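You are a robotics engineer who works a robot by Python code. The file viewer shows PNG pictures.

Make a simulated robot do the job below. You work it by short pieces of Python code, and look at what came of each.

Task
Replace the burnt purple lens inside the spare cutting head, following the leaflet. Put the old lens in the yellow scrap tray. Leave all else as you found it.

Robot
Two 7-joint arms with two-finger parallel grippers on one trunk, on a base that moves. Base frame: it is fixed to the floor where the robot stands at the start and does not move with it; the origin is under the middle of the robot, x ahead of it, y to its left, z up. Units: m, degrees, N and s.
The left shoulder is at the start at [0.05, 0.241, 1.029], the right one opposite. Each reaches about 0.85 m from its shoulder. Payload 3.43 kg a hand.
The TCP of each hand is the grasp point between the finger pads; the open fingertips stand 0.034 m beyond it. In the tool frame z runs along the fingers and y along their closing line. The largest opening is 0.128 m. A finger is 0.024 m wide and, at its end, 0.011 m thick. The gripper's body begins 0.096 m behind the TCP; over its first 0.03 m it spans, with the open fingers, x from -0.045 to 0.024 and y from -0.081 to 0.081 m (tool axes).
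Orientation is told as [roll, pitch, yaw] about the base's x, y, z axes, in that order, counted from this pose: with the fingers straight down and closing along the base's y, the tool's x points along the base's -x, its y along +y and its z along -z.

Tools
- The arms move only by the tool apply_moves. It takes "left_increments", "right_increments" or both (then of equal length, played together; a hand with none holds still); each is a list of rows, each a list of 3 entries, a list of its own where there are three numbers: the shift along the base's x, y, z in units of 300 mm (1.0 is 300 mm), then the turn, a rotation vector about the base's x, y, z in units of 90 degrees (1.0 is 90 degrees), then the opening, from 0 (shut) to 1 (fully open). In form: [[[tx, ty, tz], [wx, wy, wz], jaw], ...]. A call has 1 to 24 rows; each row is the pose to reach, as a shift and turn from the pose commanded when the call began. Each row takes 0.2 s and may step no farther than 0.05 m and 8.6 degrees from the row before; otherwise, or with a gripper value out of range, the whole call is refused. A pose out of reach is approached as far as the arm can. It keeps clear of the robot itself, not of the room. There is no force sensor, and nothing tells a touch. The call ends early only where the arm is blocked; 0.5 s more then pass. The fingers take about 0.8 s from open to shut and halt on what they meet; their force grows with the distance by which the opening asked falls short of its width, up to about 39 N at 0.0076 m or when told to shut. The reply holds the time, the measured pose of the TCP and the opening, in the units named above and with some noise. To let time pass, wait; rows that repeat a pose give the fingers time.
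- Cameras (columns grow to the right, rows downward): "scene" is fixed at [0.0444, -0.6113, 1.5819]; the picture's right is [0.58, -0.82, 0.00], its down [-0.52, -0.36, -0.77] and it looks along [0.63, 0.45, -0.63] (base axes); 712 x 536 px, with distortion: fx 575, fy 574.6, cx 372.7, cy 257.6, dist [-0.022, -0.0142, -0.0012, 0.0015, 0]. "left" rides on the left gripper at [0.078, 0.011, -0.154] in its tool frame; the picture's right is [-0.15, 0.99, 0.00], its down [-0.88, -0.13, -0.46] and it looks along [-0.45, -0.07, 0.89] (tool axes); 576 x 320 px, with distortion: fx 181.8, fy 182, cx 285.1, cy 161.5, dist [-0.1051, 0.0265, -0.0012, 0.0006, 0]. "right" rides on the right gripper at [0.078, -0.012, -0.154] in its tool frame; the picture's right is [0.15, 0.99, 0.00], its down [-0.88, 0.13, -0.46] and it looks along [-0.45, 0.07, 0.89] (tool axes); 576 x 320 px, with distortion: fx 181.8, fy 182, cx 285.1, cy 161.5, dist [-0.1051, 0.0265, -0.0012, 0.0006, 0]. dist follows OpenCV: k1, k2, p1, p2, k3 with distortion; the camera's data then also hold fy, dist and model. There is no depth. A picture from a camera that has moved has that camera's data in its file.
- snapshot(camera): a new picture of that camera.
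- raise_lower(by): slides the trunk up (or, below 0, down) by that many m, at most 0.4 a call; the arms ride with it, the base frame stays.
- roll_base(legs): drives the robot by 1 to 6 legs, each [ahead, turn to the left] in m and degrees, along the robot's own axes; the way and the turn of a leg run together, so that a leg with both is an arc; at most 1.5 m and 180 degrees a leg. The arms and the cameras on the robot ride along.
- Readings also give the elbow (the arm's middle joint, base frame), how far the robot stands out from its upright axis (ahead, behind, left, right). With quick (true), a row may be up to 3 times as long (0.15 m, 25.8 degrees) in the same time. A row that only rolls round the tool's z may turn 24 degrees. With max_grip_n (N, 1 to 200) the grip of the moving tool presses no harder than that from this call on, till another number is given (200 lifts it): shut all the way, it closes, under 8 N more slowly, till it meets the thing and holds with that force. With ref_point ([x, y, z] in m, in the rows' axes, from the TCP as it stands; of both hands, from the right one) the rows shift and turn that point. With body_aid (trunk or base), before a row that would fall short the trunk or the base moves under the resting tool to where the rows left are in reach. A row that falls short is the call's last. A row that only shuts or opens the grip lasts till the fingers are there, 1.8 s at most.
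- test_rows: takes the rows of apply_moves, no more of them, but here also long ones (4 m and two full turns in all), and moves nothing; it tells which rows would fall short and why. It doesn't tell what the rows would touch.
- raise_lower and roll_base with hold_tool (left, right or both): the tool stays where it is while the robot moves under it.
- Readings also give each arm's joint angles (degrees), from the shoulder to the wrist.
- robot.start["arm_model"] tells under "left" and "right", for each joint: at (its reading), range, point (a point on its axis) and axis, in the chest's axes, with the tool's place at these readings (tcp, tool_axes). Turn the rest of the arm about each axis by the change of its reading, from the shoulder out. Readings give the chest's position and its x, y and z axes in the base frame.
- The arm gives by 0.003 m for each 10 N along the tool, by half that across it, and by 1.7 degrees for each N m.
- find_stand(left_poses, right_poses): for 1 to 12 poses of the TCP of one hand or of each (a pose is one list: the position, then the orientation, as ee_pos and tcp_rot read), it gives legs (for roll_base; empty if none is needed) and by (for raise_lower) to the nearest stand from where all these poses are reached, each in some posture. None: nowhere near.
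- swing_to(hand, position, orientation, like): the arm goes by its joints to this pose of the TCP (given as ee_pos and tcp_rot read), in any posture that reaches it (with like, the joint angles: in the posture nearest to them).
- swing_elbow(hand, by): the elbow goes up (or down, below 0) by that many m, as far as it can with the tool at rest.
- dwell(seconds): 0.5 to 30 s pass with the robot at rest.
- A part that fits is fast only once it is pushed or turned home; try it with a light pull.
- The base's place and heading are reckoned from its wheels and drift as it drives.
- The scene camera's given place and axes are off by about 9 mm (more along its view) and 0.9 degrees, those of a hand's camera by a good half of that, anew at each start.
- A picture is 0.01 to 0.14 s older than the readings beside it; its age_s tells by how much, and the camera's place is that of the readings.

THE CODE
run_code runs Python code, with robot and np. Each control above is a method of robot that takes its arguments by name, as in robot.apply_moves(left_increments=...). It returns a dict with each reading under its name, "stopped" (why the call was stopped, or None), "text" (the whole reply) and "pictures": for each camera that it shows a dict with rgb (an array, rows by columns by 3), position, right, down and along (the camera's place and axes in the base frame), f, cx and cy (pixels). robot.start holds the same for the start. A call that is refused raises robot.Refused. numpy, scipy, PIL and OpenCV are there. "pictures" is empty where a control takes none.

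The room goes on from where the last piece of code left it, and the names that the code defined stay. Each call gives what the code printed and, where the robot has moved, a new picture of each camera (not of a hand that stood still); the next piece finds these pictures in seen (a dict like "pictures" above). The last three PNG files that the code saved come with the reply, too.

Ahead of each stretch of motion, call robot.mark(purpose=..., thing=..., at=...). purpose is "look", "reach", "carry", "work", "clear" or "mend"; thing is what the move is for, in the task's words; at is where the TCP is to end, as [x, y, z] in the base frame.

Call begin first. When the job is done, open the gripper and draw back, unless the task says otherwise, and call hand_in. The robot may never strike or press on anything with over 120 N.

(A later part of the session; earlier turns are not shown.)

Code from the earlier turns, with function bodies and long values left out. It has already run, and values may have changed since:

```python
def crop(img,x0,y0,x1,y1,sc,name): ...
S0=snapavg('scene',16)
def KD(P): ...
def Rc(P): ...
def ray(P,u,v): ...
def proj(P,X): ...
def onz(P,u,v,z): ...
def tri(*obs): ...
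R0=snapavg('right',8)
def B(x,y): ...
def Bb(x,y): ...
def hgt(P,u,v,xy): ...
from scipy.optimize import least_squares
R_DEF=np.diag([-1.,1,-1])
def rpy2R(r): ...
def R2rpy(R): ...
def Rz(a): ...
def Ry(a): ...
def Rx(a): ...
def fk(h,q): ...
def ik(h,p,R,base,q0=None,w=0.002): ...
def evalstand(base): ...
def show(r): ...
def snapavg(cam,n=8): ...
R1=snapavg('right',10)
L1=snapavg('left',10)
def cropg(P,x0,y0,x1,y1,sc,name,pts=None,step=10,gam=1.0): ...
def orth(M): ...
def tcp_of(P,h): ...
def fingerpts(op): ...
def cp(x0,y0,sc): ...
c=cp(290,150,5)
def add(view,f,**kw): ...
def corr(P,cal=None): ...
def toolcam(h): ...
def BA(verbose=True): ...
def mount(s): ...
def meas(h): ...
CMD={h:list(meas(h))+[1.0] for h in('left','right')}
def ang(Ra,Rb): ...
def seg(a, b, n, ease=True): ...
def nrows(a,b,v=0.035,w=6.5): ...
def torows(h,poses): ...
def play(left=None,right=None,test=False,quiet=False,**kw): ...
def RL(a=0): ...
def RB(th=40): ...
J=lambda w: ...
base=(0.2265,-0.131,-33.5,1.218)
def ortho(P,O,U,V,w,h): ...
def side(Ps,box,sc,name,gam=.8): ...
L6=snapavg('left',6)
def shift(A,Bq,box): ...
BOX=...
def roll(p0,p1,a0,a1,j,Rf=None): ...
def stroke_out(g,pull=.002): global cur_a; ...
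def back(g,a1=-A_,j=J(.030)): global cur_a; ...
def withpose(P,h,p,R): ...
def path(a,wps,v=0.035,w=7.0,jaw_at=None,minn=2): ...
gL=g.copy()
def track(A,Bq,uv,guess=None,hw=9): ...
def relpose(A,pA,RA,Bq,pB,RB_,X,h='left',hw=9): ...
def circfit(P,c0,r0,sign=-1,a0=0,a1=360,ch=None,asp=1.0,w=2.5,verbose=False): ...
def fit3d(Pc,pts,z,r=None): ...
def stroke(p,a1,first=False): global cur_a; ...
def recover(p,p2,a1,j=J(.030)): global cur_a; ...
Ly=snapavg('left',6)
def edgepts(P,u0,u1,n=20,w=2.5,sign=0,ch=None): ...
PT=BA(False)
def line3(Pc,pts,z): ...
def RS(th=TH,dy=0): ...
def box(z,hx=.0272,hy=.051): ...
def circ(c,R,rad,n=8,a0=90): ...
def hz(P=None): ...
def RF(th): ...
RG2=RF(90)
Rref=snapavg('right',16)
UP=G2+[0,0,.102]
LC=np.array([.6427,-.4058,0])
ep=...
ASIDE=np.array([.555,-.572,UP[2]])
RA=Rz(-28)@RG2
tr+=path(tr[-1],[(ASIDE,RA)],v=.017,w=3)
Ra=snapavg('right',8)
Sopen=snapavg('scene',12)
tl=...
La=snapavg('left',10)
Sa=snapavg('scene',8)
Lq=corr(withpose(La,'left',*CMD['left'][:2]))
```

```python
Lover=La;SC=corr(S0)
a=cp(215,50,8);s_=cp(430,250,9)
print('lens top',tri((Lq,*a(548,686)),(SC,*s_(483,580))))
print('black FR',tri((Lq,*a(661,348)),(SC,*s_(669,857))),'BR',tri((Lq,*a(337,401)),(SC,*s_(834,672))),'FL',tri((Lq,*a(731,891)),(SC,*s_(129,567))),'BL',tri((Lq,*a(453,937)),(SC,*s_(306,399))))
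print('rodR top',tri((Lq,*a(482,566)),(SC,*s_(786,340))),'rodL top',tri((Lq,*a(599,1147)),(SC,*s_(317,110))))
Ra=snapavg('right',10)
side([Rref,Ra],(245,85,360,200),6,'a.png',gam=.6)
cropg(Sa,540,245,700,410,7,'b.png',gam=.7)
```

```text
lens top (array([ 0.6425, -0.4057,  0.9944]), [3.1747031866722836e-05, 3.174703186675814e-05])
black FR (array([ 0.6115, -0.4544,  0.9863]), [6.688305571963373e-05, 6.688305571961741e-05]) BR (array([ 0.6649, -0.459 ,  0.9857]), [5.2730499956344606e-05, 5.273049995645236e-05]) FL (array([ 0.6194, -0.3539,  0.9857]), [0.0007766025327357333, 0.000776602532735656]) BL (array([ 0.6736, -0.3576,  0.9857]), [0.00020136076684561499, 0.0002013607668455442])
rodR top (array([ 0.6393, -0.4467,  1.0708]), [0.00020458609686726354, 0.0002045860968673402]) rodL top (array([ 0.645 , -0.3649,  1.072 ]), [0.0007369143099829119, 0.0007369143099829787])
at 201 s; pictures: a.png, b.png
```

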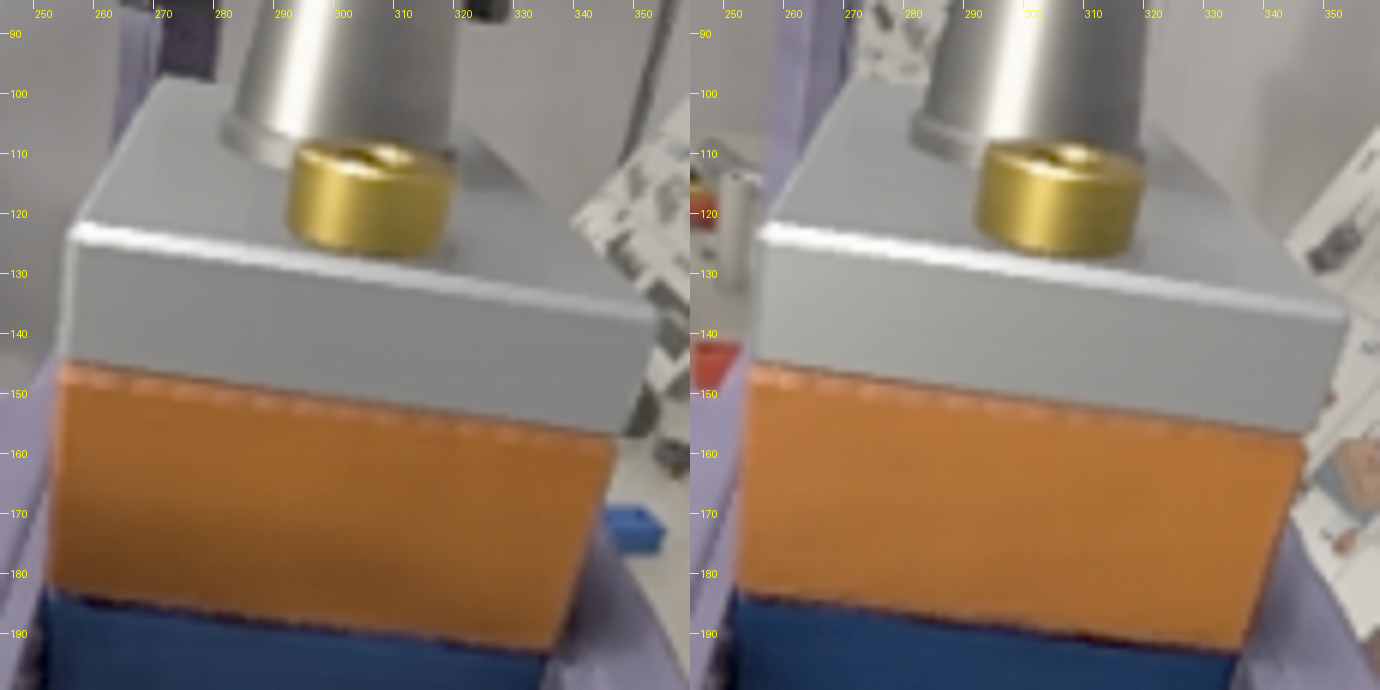

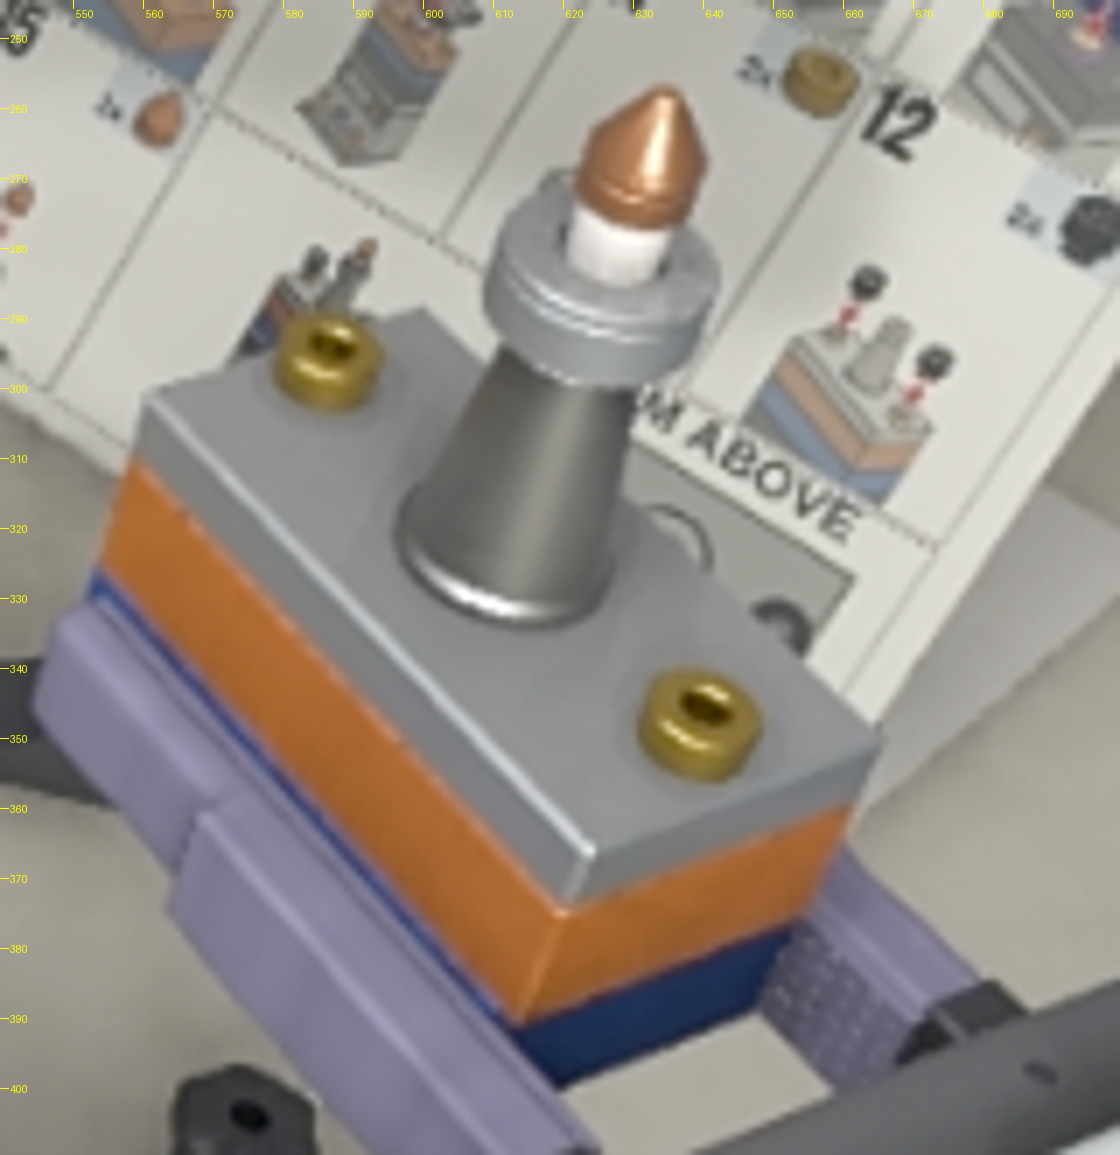

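```python
LG=np.array([.6425,-.4057,1.0212])
r=play(seg(CMD['left'],(LG,RL(0),J(.054)),4))
Lold0=snapavg('left',8)
r=play([(LG,RL(0),0.0)],max_grip_n=20)
Lold=snapavg('left',12);Sold=snapavg('scene',8)
side([Lold0,Lold],(235,90,335,200),7,'a.png',gam=.6);cropg(Sold,430,250,540,370,8,'b.png',gam=.6)
```

```text
t=202.1 left at [ 0.643  -0.4043  1.0218] dev mm [0.52 1.4  0.58] rot dev [ 0.26 -0.09 -0.2 ] open 0.0545 q [105.2, 7.4, -104.7, 74.7, -72.0, 82.5, 1.9] chest z 1.218
t=204.1 left at [ 0.6422 -0.4033  1.0229] dev mm [-0.34  2.36  1.72] rot dev [ 0.04 -0.2  -0.11] open 0.0345 q [105.3, 7.7, -104.7, 75.1, -72.2, 82.2, 2.1] chest z 1.218
at 204 s; pictures: scene, left, a.png, b.png
```

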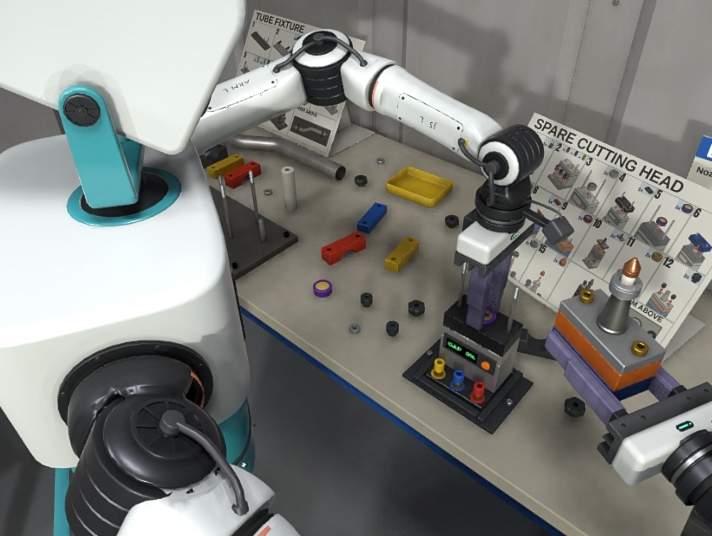

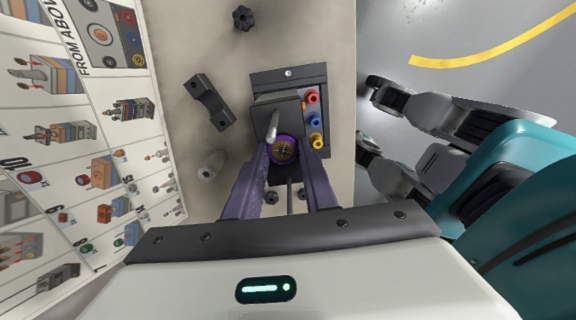

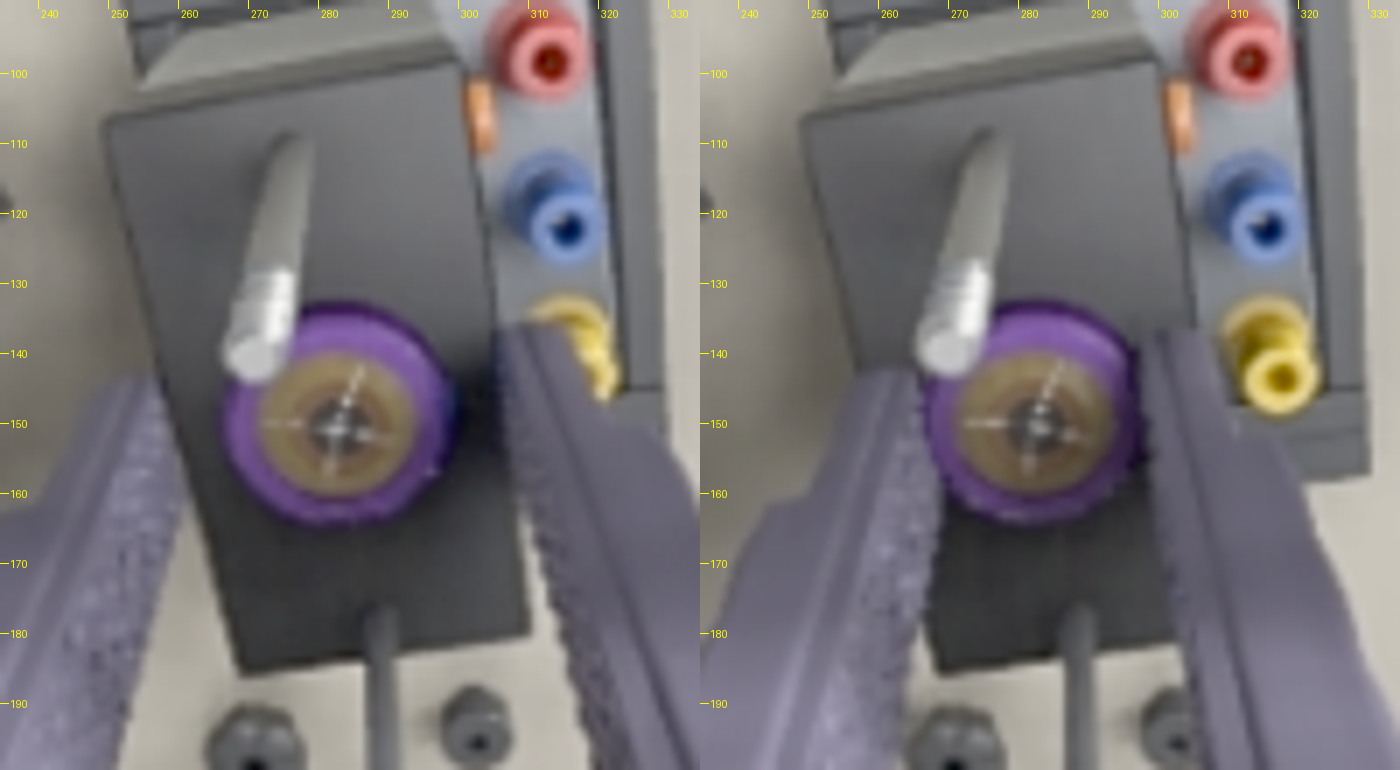

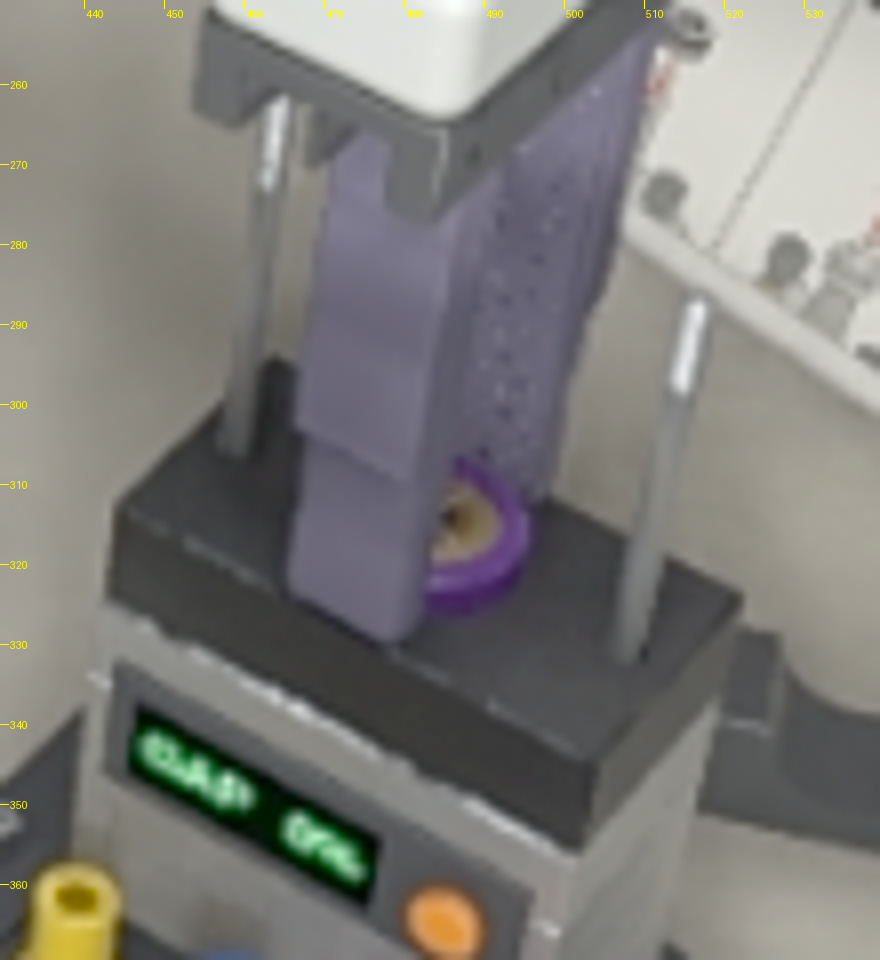

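```python
robot.mark(purpose="carry",thing="burnt purple lens",at=[1.03,-.05,.905])
r=play(seg(CMD['left'],(LG+[0,0,.016],RL(0),0.0),3))
Lold16=snapavg('left',12);Sa=snapavg('scene',8)
print('lens in hand',shift(Lold,Lold16,(274,140,294,162))[0],'head',shift(Sold,Sa,BOX['disp'])[0])
side([Lold,Lold16],(235,90,335,200),7,'a.png',gam=.6);cropg(Sa,430,250,540,370,8,'b.png',gam=.6)
L6c=corr(withpose(L6,'left',gL+[0,0,.003],RL(38)))
tc=[onz(SC,*c(*p_),.879) for p_ in((481,170),(597,83),(818,160),(708,254))];print(np.array(tc),np.mean(tc,0))
cropg(L6,40,110,140,210,10,'c.png',proj(L6c,tc+[np.mean(tc,0)*[1,1,0]+[0,0,.861]]))
```

```text
t=205.1 left at [ 0.6418 -0.4033  1.0367] dev mm [-0.65  2.35 -0.46] rot dev [-0.03 -0.23 -0.17] open 0.0345 q [106.6, 7.6, -103.8, 74.7, -71.3, 83.8, 1.9] chest z 1.218
lens in hand [0.07 0.  ] head [-0.02  0.  ]
[[ 1.0187  0.0187  0.879 ]
 [ 1.119   0.0178  0.879 ]
 [ 1.1185 -0.1056  0.879 ]
 [ 1.0186 -0.1045  0.879 ]] [ 1.0687 -0.0434  0.879 ]
at 205 s; pictures: scene, left, a.png, b.png, c.png
```

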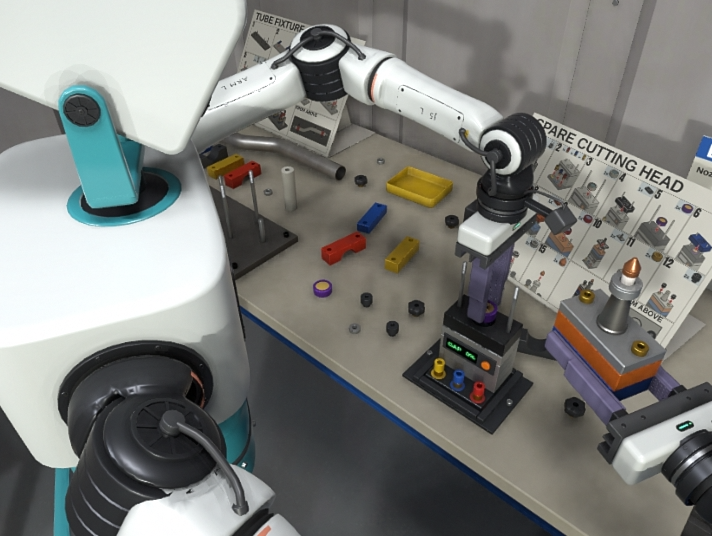

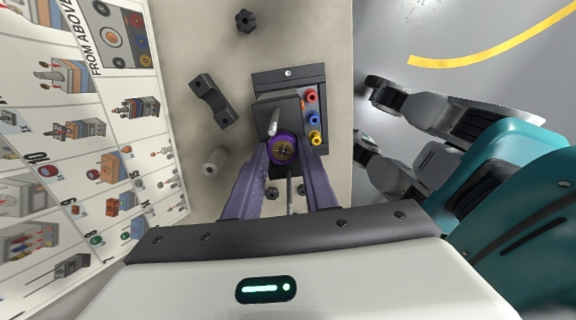

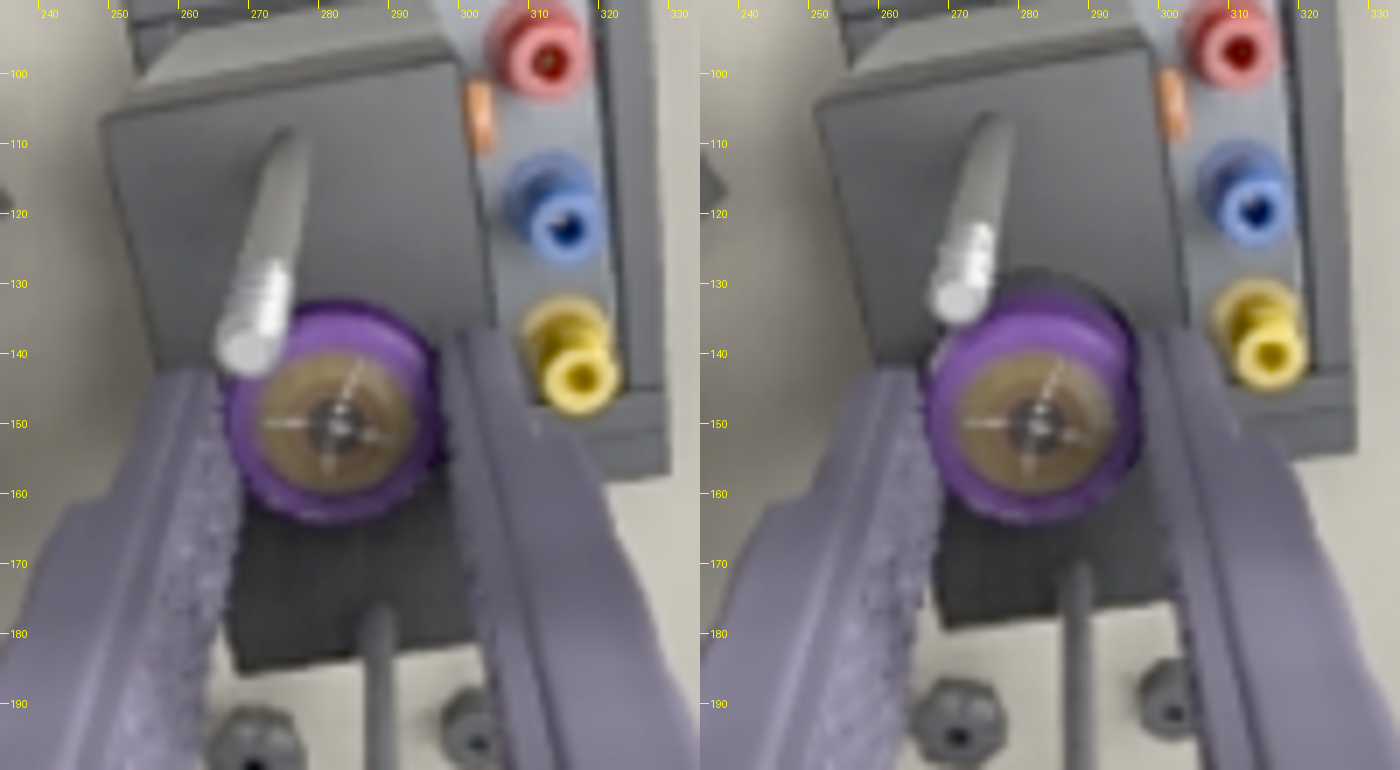

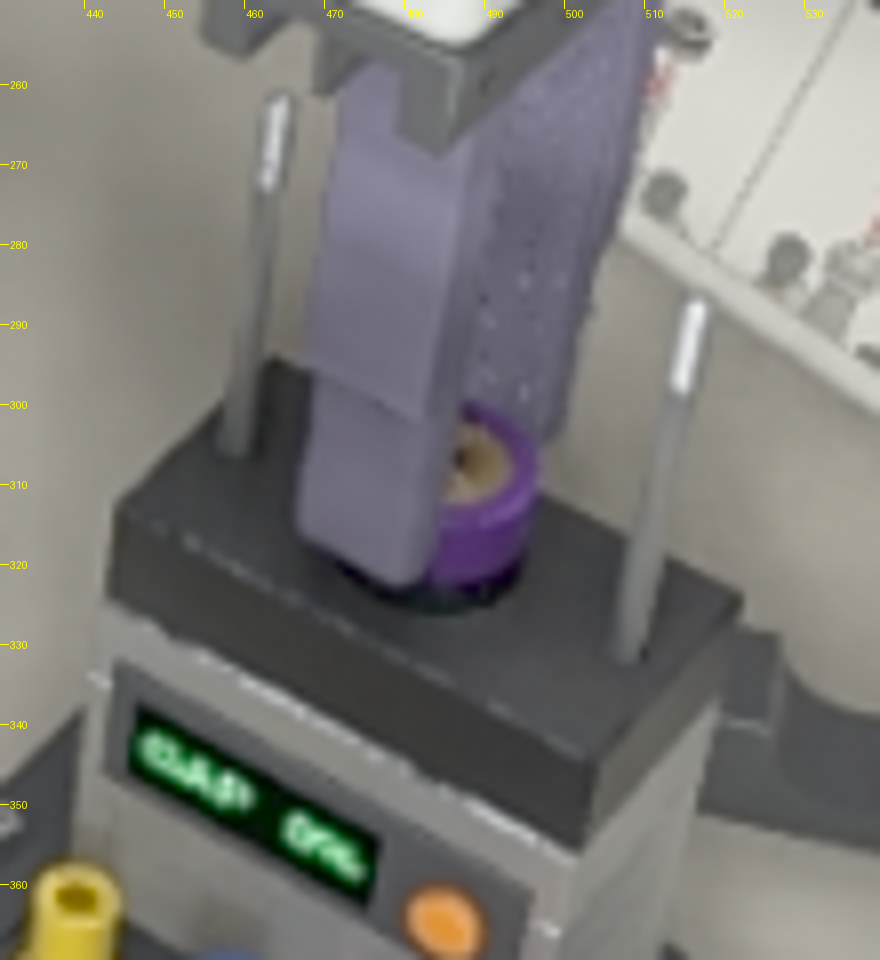

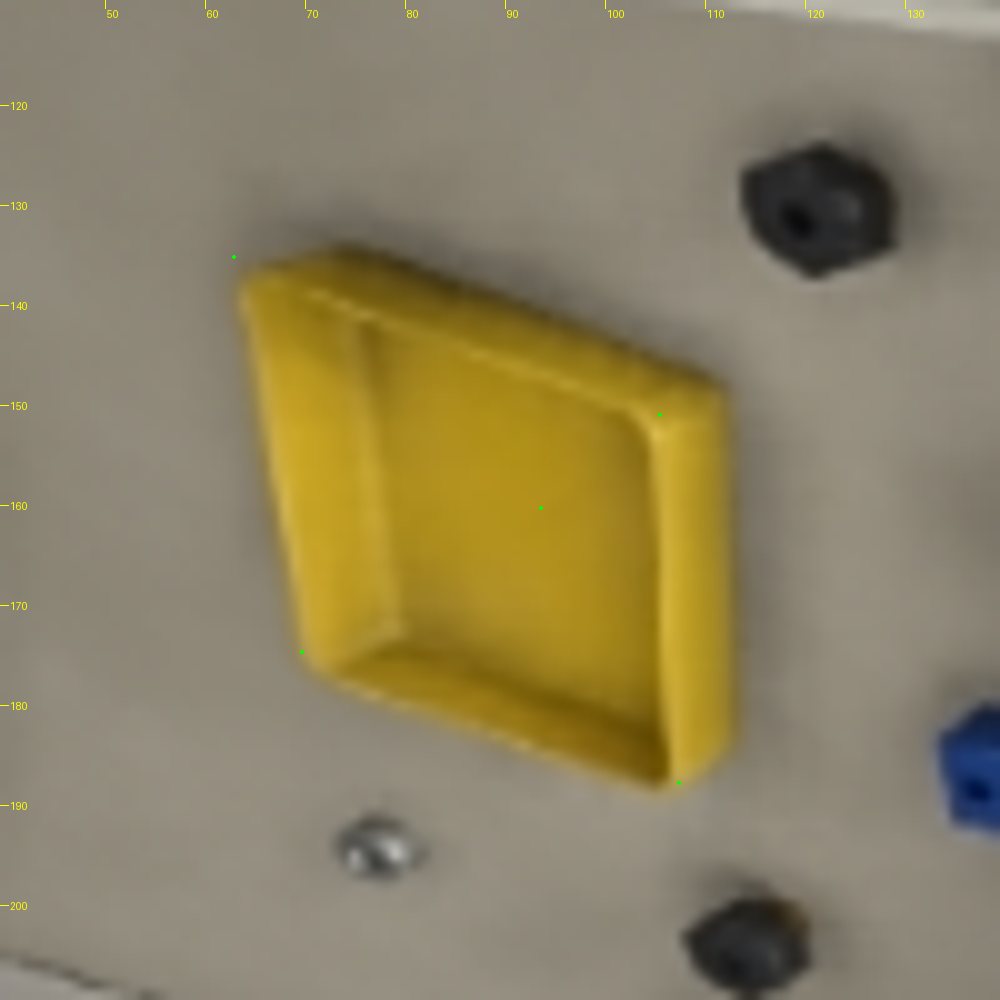

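```python
qL=r['left_joint angles']
for yaw in(-5,175):
  for tilt in(20,24,28):
    Rt=Ry(-tilt)@Rz(yaw)@R_DEF;lens=np.array([1.058,-.041,.862+.0175*np.sin(np.radians(tilt))]);Tp=lens-.042*Rt[:,2]
    q,e,pts=ik('left',Tp,Rt,base,q0=qL if yaw>0 else [87,45,-98,50,-95,72,-140]);print(yaw,tilt,Tp,round(e,4),np.round(q),pts[3])
```

```text
-5 20 [ 1.0436 -0.041   0.9075] 0.0 [  83.   48.  -96.   47.  -98.   62. -148.] [0.7049 0.1016 1.1888]
-5 24 [ 1.0409 -0.041   0.9075] 0.0 [  83.   52.  -98.   56. -103.   58. -141.] [0.7007 0.1209 1.1908]
-5 28 [ 1.0383 -0.041   0.9073] 0.0 [  83.   54.  -99.   62. -109.   56. -134.] [0.6963 0.1359 1.1912]
175 20 [ 1.0436 -0.041   0.9075] 0.0 [  86.   48. -104.   47.  -93.   60.   32.] [0.7061 0.0991 1.1986]
175 24 [ 1.0409 -0.041   0.9075] 0.0 [  86.   51. -104.   56.  -99.   56.   39.] [0.702  0.1185 1.2   ]
175 28 [ 1.0383 -0.041   0.9073] 0.0 [  86.   54. -104.   62. -106.   54.   46.] [0.6976 0.1338 1.1994]
at 205 s; pictures: none, as the robot has not moved
```

```python
tilt=18;Rt=Ry(-tilt)@Rz(172)@R_DEF;lens=np.array([1.060,-.041,.862+.0175*np.sin(np.radians(tilt))]);Tp=lens-.042*Rt[:,2]
t=path(CMD['left'],[([.646,-.405,1.065],RL(0)),([.71,-.385,1.095],RL(6)),([.86,-.19,1.06],Ry(-8)@RL(50)),(Tp+[-.02,-.012,.065],Ry(-17)@Rz(168)@R_DEF),(Tp+[0,0,.006],Rt)],v=.038)
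play(t,test=True);print(len(t))
robot.mark(purpose="carry",thing="burnt purple lens",at=list(Tp))
r=play(t)
La=snapavg('left',8);Sa=snapavg('scene',8);Sempty=Sa
cropg(La,190,70,380,220,7,'a.png',gam=.7);cropg(Sa,370,130,470,220,10,'b.png',gam=.7);cropg(Sa,430,250,540,370,8,'c.png',gam=.5)
```

```text
every row is in reach
20
t=209.6 left at [ 1.048  -0.0407  0.9139] dev mm [0.98 0.32 0.54] rot dev [ 0.19  0.11 -0.25] open 0.0345 q [90.4, 43.9, -114.3, 40.8, -80.9, 59.2, 23.4] chest z 1.2198
at 210 s; pictures: scene, left, a.png, b.png, c.png
```

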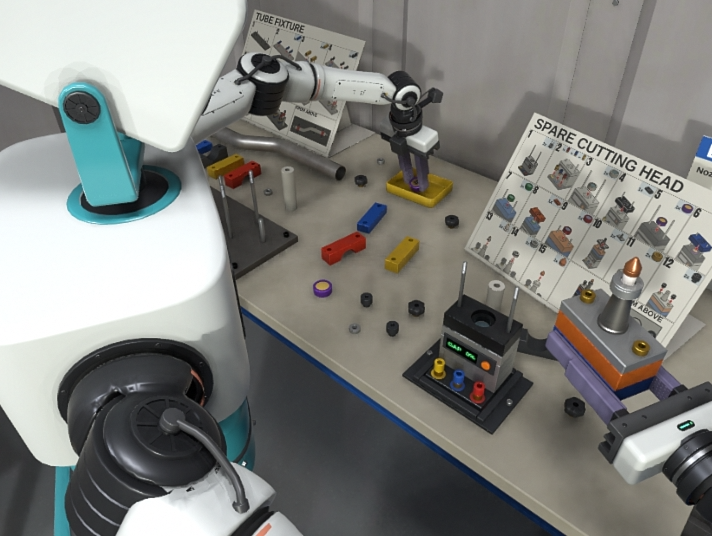

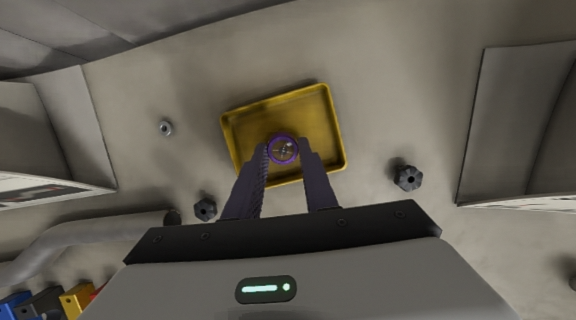

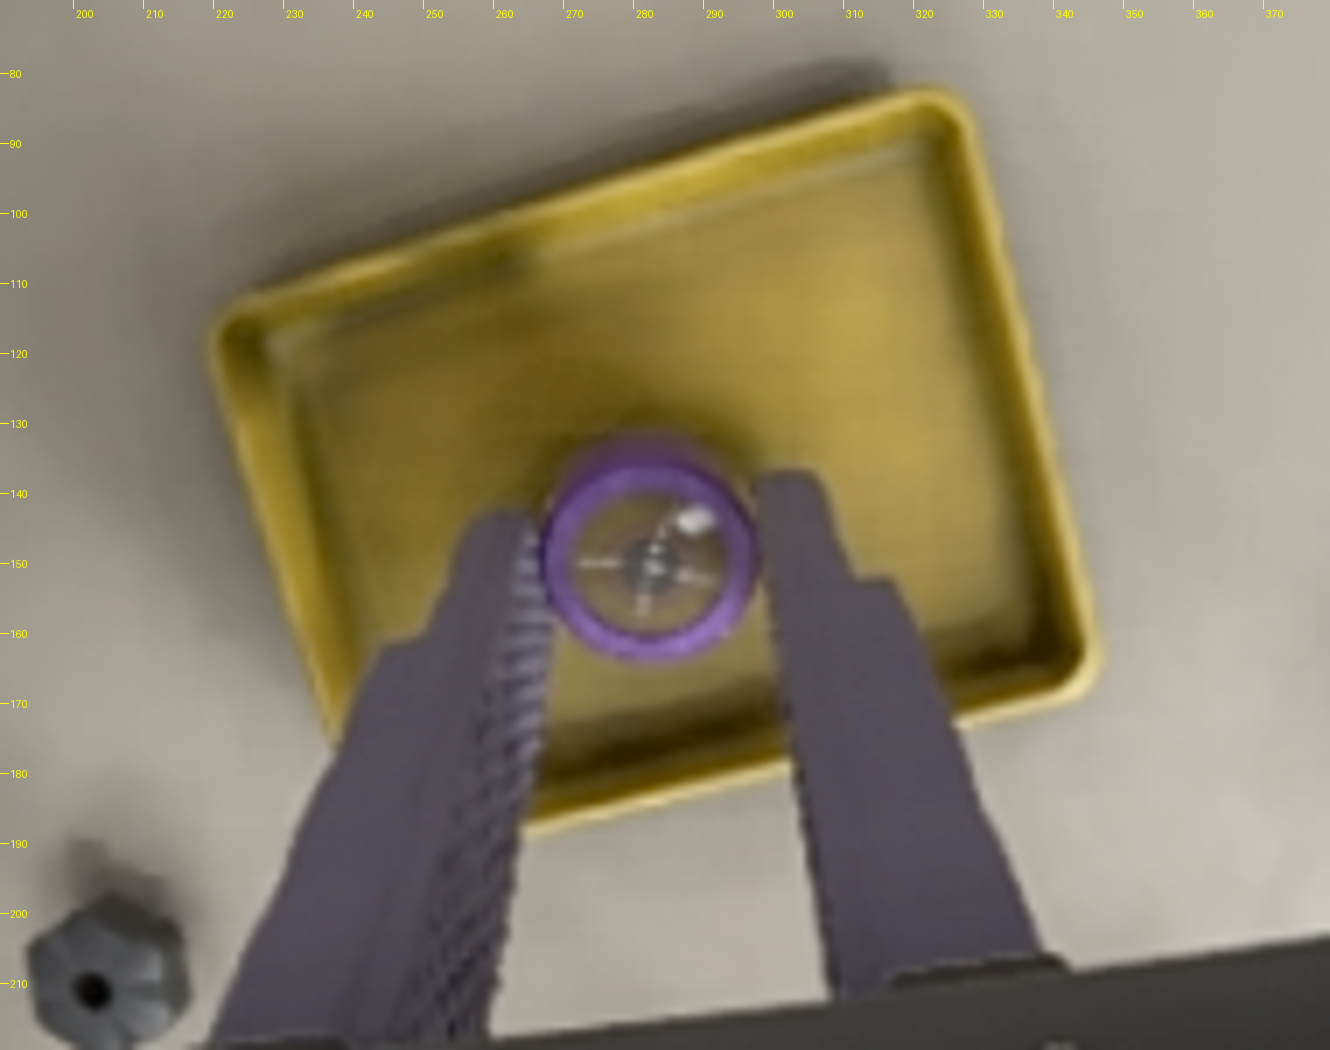

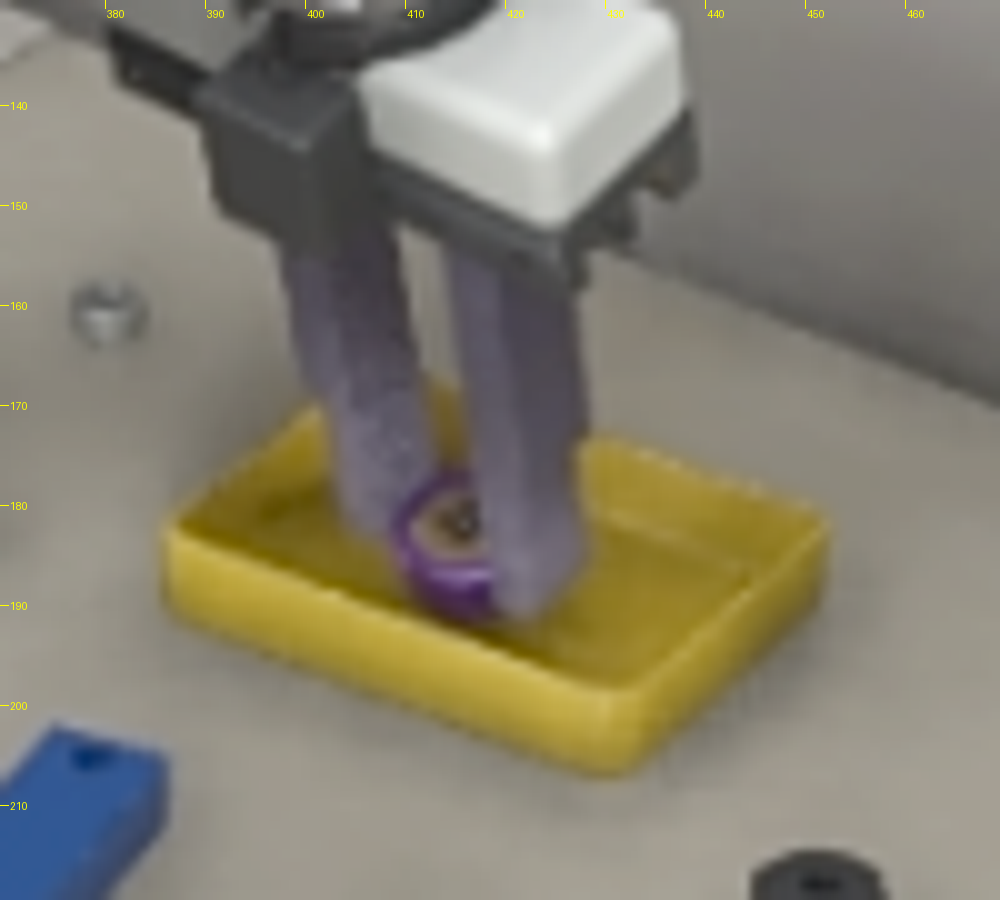

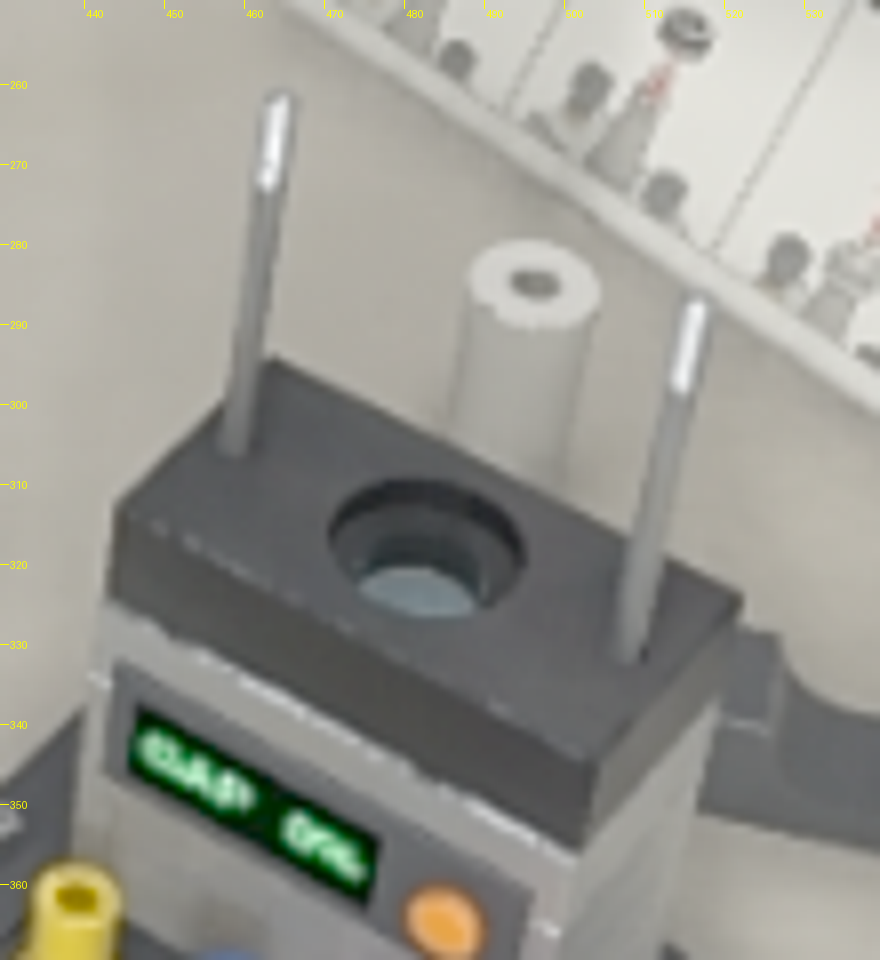

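```python
r=play([(Tp-[0,0,.001],Rt,0.0),(Tp-[0,0,.001],Rt,0.0)])
robot.mark(purpose="clear",thing="burnt purple lens",at=list(Tp-.05*Rt[:,2]))
r=play([(Tp-[0,0,.001],Rt,J(.054))]*2,quiet=True)
NL=np.array([.6566,-.0814,.902])
t=path(CMD['left'],[(Tp+[-.012,0,.05],Rt),([.86,-.065,1.0],Ry(-8)@RL(45)),([.68,-.081,.985],RL(4)),(NL+[0,0,.04],RL(0))],v=.038)
play(t,test=True)
robot.mark(purpose="reach",thing="new purple lens",at=list(NL))
r=play(t)
La=snapavg('left',10);Sa=snapavg('scene',8)
Lq=corr(withpose(La,'left',*CMD['left'][:2]))
amber=lambda im:im[...,1]-im[...,2]*.9
u=proj(Lq,[[NL[0],NL[1],.8745]])[0];print(u)
cropg(La,235,90,335,190,10,'a.png',[u],gam=.7);cropg(Sa,370,150,470,220,10,'b.png',gam=.7)
```

```text
t=210.2 left at [ 1.0472 -0.0405  0.908 ] dev mm [0.15 0.48 1.61] rot dev [ 0.3  -0.03 -0.11] open 0.0345 q [89.5, 43.6, -114.2, 40.3, -80.9, 58.5, 23.4] chest z 1.2199
every row is in reach
t=215.3 left at [ 0.656  -0.0798  0.9411] dev mm [-0.56  1.62 -0.86] rot dev [ 0.17 -0.04 -0.03] open 0.0534 q [111.2, 69.0, -122.2, 131.9, -92.7, 76.0, -0.9] chest z 1.2171
[282.732  138.4839]
at 215 s; pictures: scene, left, a.png, b.png
```

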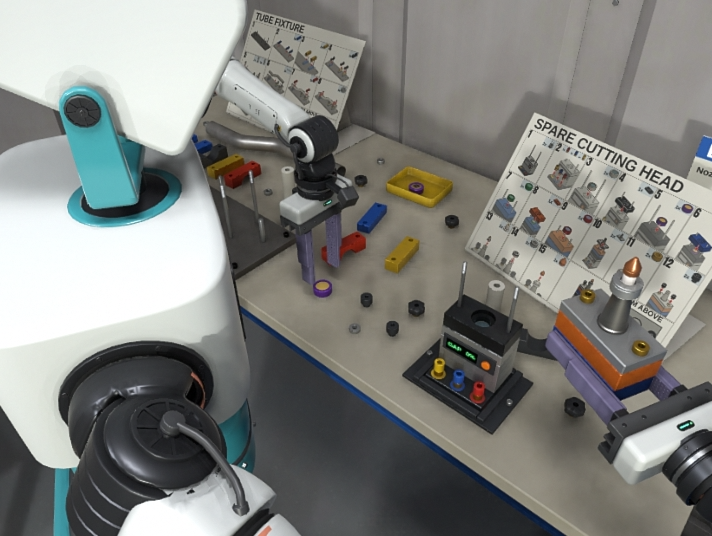

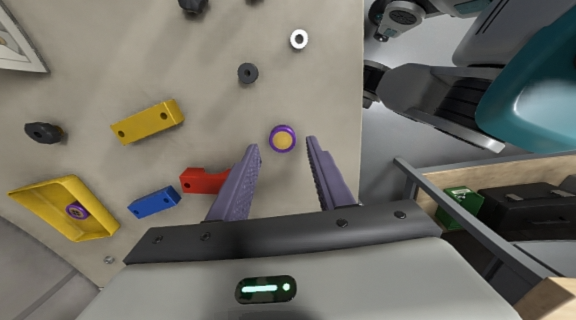

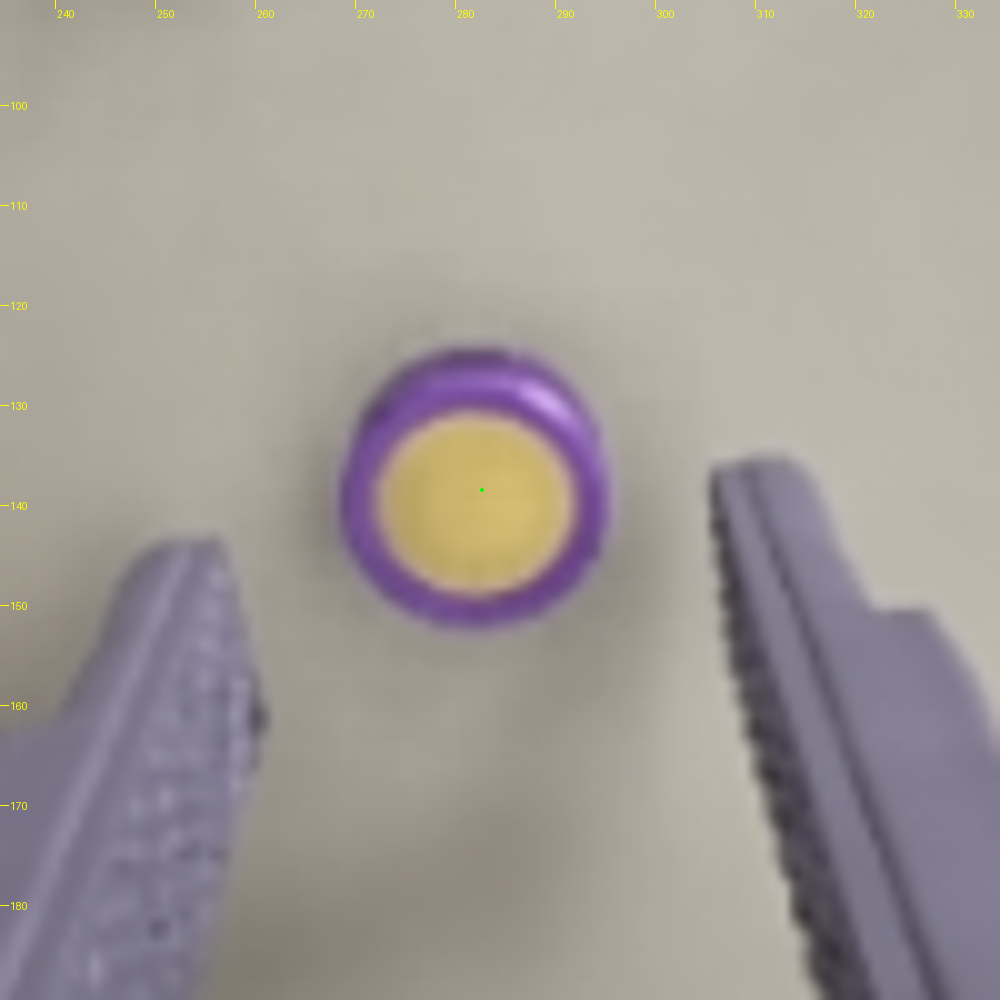

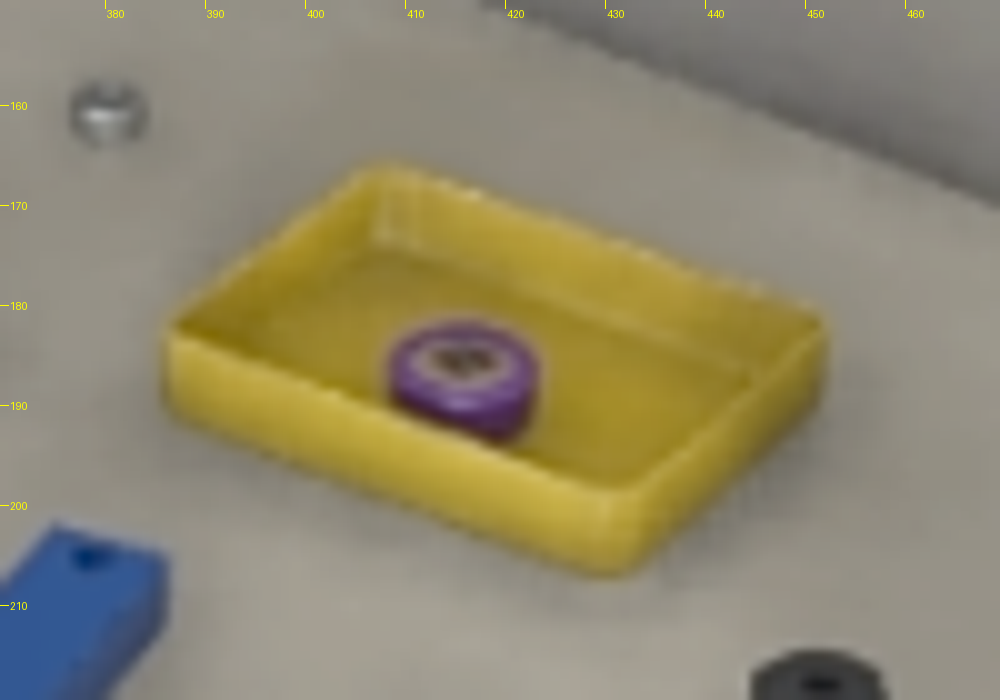

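```python
e=circfit(La,(282,139.8),9.6,sign=-1,ch=amber,asp=.95);cfit=fit3d(Lq,e,.8745)[0];print(cfit)
print(tri((Lq,282,139.8),(SC,*c(163,680))))
NL=np.array([cfit[0],cfit[1],.902])
r=play(seg(CMD['left'],(NL,RL(0),J(.054)),3))
r=play([(NL,RL(0),0.0)],max_grip_n=20)
Lnew=snapavg('left',12)
T=corr(toolcam('left'))
def intool(P,c0=(282.5,150),r0=11.3):
    e=circfit(P,c0,r0,sign=-1,ch=amber,asp=.93,w=2.2,a0=-100,a1=200)
    X=[]
    for u,v in e:
        o,d=ray(T,u,v);X.append((o+d*(.027-o[2])/d[2])[:2])
    X=np.array(X);s=least_squares(lambda q:np.linalg.norm(X-q[:2],axis=1)-q[2],[0,0,.012],loss='soft_l1',f_scale=2e-4,x_scale=1e-3);return s.x*1000
print('old',intool(Lold16),'new',intool(Lnew))
side([Lold16,Lnew],(250,120,315,180),10,'a.png',gam=.7)
```

```text
[ 0.6582 -0.0792  0.0155]
(array([ 0.6587, -0.0795,  0.8711]), [0.0009205707601027263, 0.0009205707601027379])
t=216.4 left at [ 0.6585 -0.0784  0.9029] dev mm [0.32 0.82 0.94] rot dev [0.13 0.08 0.03] open 0.0534 q [105.4, 68.1, -124.4, 129.9, -98.7, 71.1, -0.4] chest z 1.2171
t=217.7 left at [ 0.6583 -0.0789  0.9024] dev mm [0.03 0.28 0.45] rot dev [0.29 0.16 0.02] open 0.0346 q [105.3, 67.7, -124.3, 129.6, -98.4, 71.2, -0.5] chest z 1.2171
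Traceback (most recent call last):
  File "code76", line 15, in <module>
    print('old',intool(Lold16),'new',intool(Lnew))
                ~~~~~~^^^^^^^^
  File "code76", line 14, in intool
    X=np.array(X);s=least_squares(lambda q:np.linalg.norm(X-q[:2],axis=1)-q[2],[0,0,.012],loss='soft_l1',f_scale=2e-4,x_scale=1e-3);return s.x*1000
                    ~~~~~~~~~~~~~^^^^^^^^^^^^^^^^^^^^^^^^^^^^^^^^^^^^^^^^^^^^^^^^^^^^^^^^^^^^^^^^^^^^^^^^^^^^^^^^^^^^^^^^^^^^^^^^^^
  File "code76", line 14, in <lambda>
    X=np.array(X);s=least_squares(lambda q:np.linalg.norm(X-q[:2],axis=1)-q[2],[0,0,.012],loss='soft_l1',f_scale=2e-4,x_scale=1e-3);return s.x*1000
                                                          ~^~~~~~
ValueError: operands could not be broadcast together with shapes (0,) (2,)
at 218 s; pictures: scene, left
```

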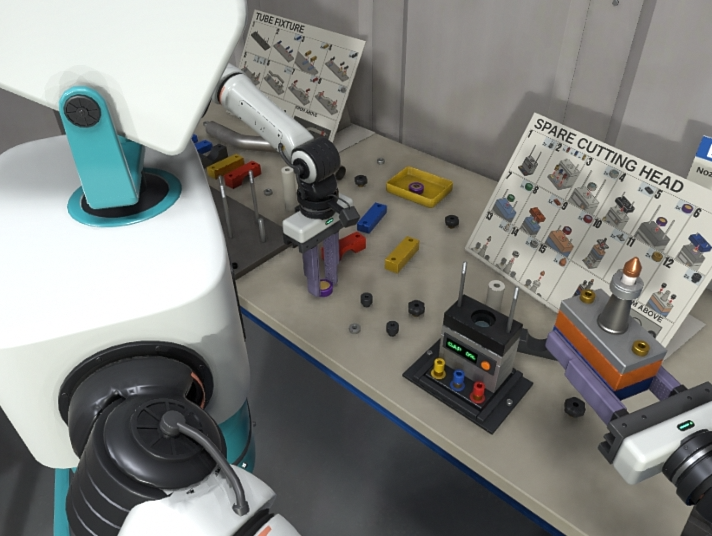

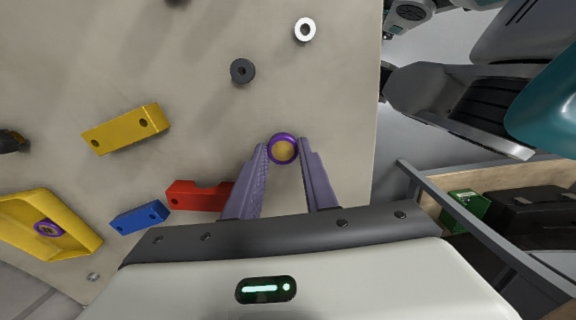

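```python
def intool(P,c0=(282.5,150),r0=11.3):
    e=circfit(P,c0,r0,sign=1,ch=amber,asp=.93,w=2.2,a0=-100,a1=200)
    X=[]
    for u,v in e:
        o,d=ray(T,u,v);X.append((o+d*(.027-o[2])/d[2])[:2])
    X=np.array(X);s=least_squares(lambda q:np.linalg.norm(X-q[:2],axis=1)-q[2],[0,0,.012],loss='soft_l1',f_scale=2e-4,x_scale=1e-3);return s.x*1000
print('old',intool(Lold),intool(Lold16),'new',intool(Lnew))
side([Lold16,Lnew],(250,120,315,180),10,'a.png',gam=.7)
```

```text
old [ 1.0946 -0.0423 12.4525] [ 1.1402 -0.0398 12.454 ] new [ 0.4018 -0.0217 12.4672]
at 218 s; pictures: a.png
```

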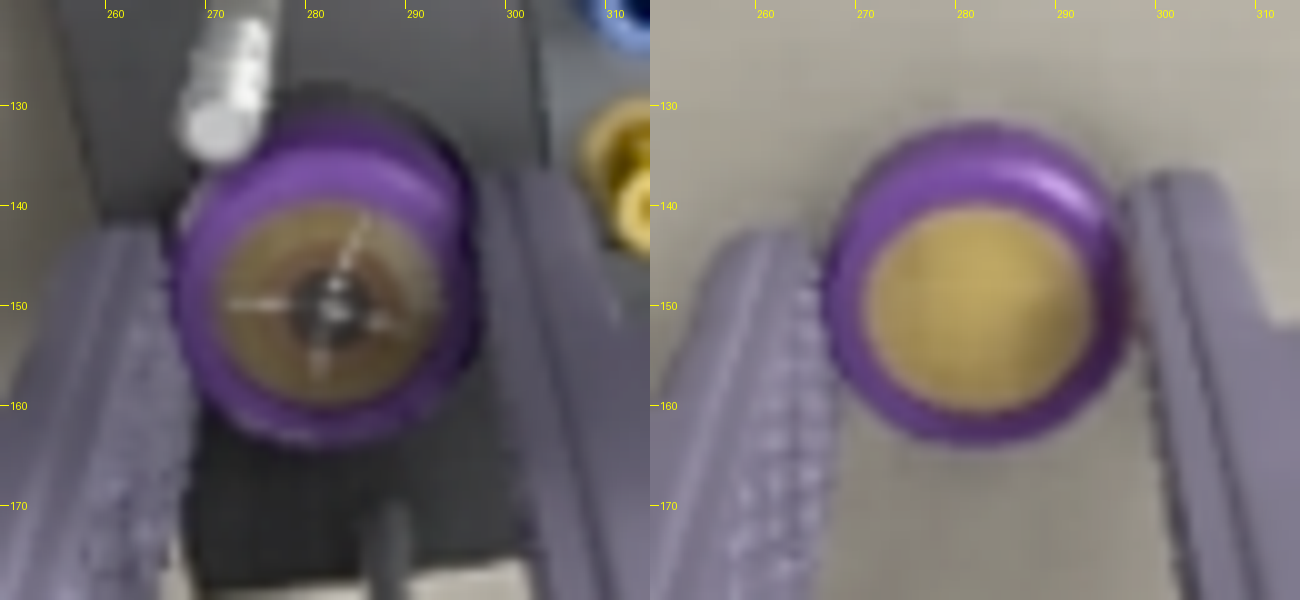

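```python
off=RL(0)@[.0007,0,0]
LGn=LG+off
t=path(CMD['left'],[(NL+[0,-.004,.06],RL(0)),([.652,-.22,1.10],RL(0)),([.646,-.33,1.14],RL(0)),([.643,-.395,1.132],RL(0)),(LGn+[0,0,.07],RL(0)),(LGn+[0,0,.014],RL(0))],v=.035)
play(t,test=True)
robot.mark(purpose="carry",thing="new purple lens",at=list(LGn))
r=play(t)
HX=[np.array(x) for x in([.6115,-.4544,.9863],[.6649,-.459,.9857])]+[PT[k]+[0,-.0008,0] for k in('cr','cb')]+[PT[k] for k in('boltR','bFR','bBR','sad1','sad2','tube','knobB')]+[np.array([.6393,-.4467,1.0708])]
def lens_err():
    P=snapavg('left',8)
    o=relpose(Lold16,LG+[0,0,.016],RL(0),P,CMD['left'][0],RL(0),HX,hw=7)
    o2=relpose(Lold,LG,RL(0),P,CMD['left'][0],RL(0),HX,hw=7)
    d=CMD['left'][0]-LGn
    def atlens(o): return np.round(d*1000+o[0]+np.cross(np.radians(o[1]),[0,0,-38]),2)
    print('vs old+16',atlens(o),o[1:],'vs old in pocket',atlens(o2),o2[1:],'in tool',intool(P));return P,atlens(o2)
P,e=lens_err();side([Lold16,P],(235,90,335,200),7,'a.png',gam=.6)
```

```text
every row is in reach
t=222.2 left at [ 0.6427 -0.405   1.0342] dev mm [ 0.29  1.44 -1.  ] rot dev [ 0.2  -0.08  0.06] open 0.0346 q [107.3, 7.0, -105.9, 74.3, -69.6, 82.2, 1.5] chest z 1.2201
vs old+16 [-0.23 -0.22 12.52] (array([0.13, 0.19, 0.2 ]), 12, 0.08) vs old in pocket [-0.41 -0.47 11.69] (array([0.09, 0.08, 0.17]), 12, 0.13) in tool [ 0.3629 -0.043  12.475 ]
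at 222 s; pictures: scene, left, a.png
```

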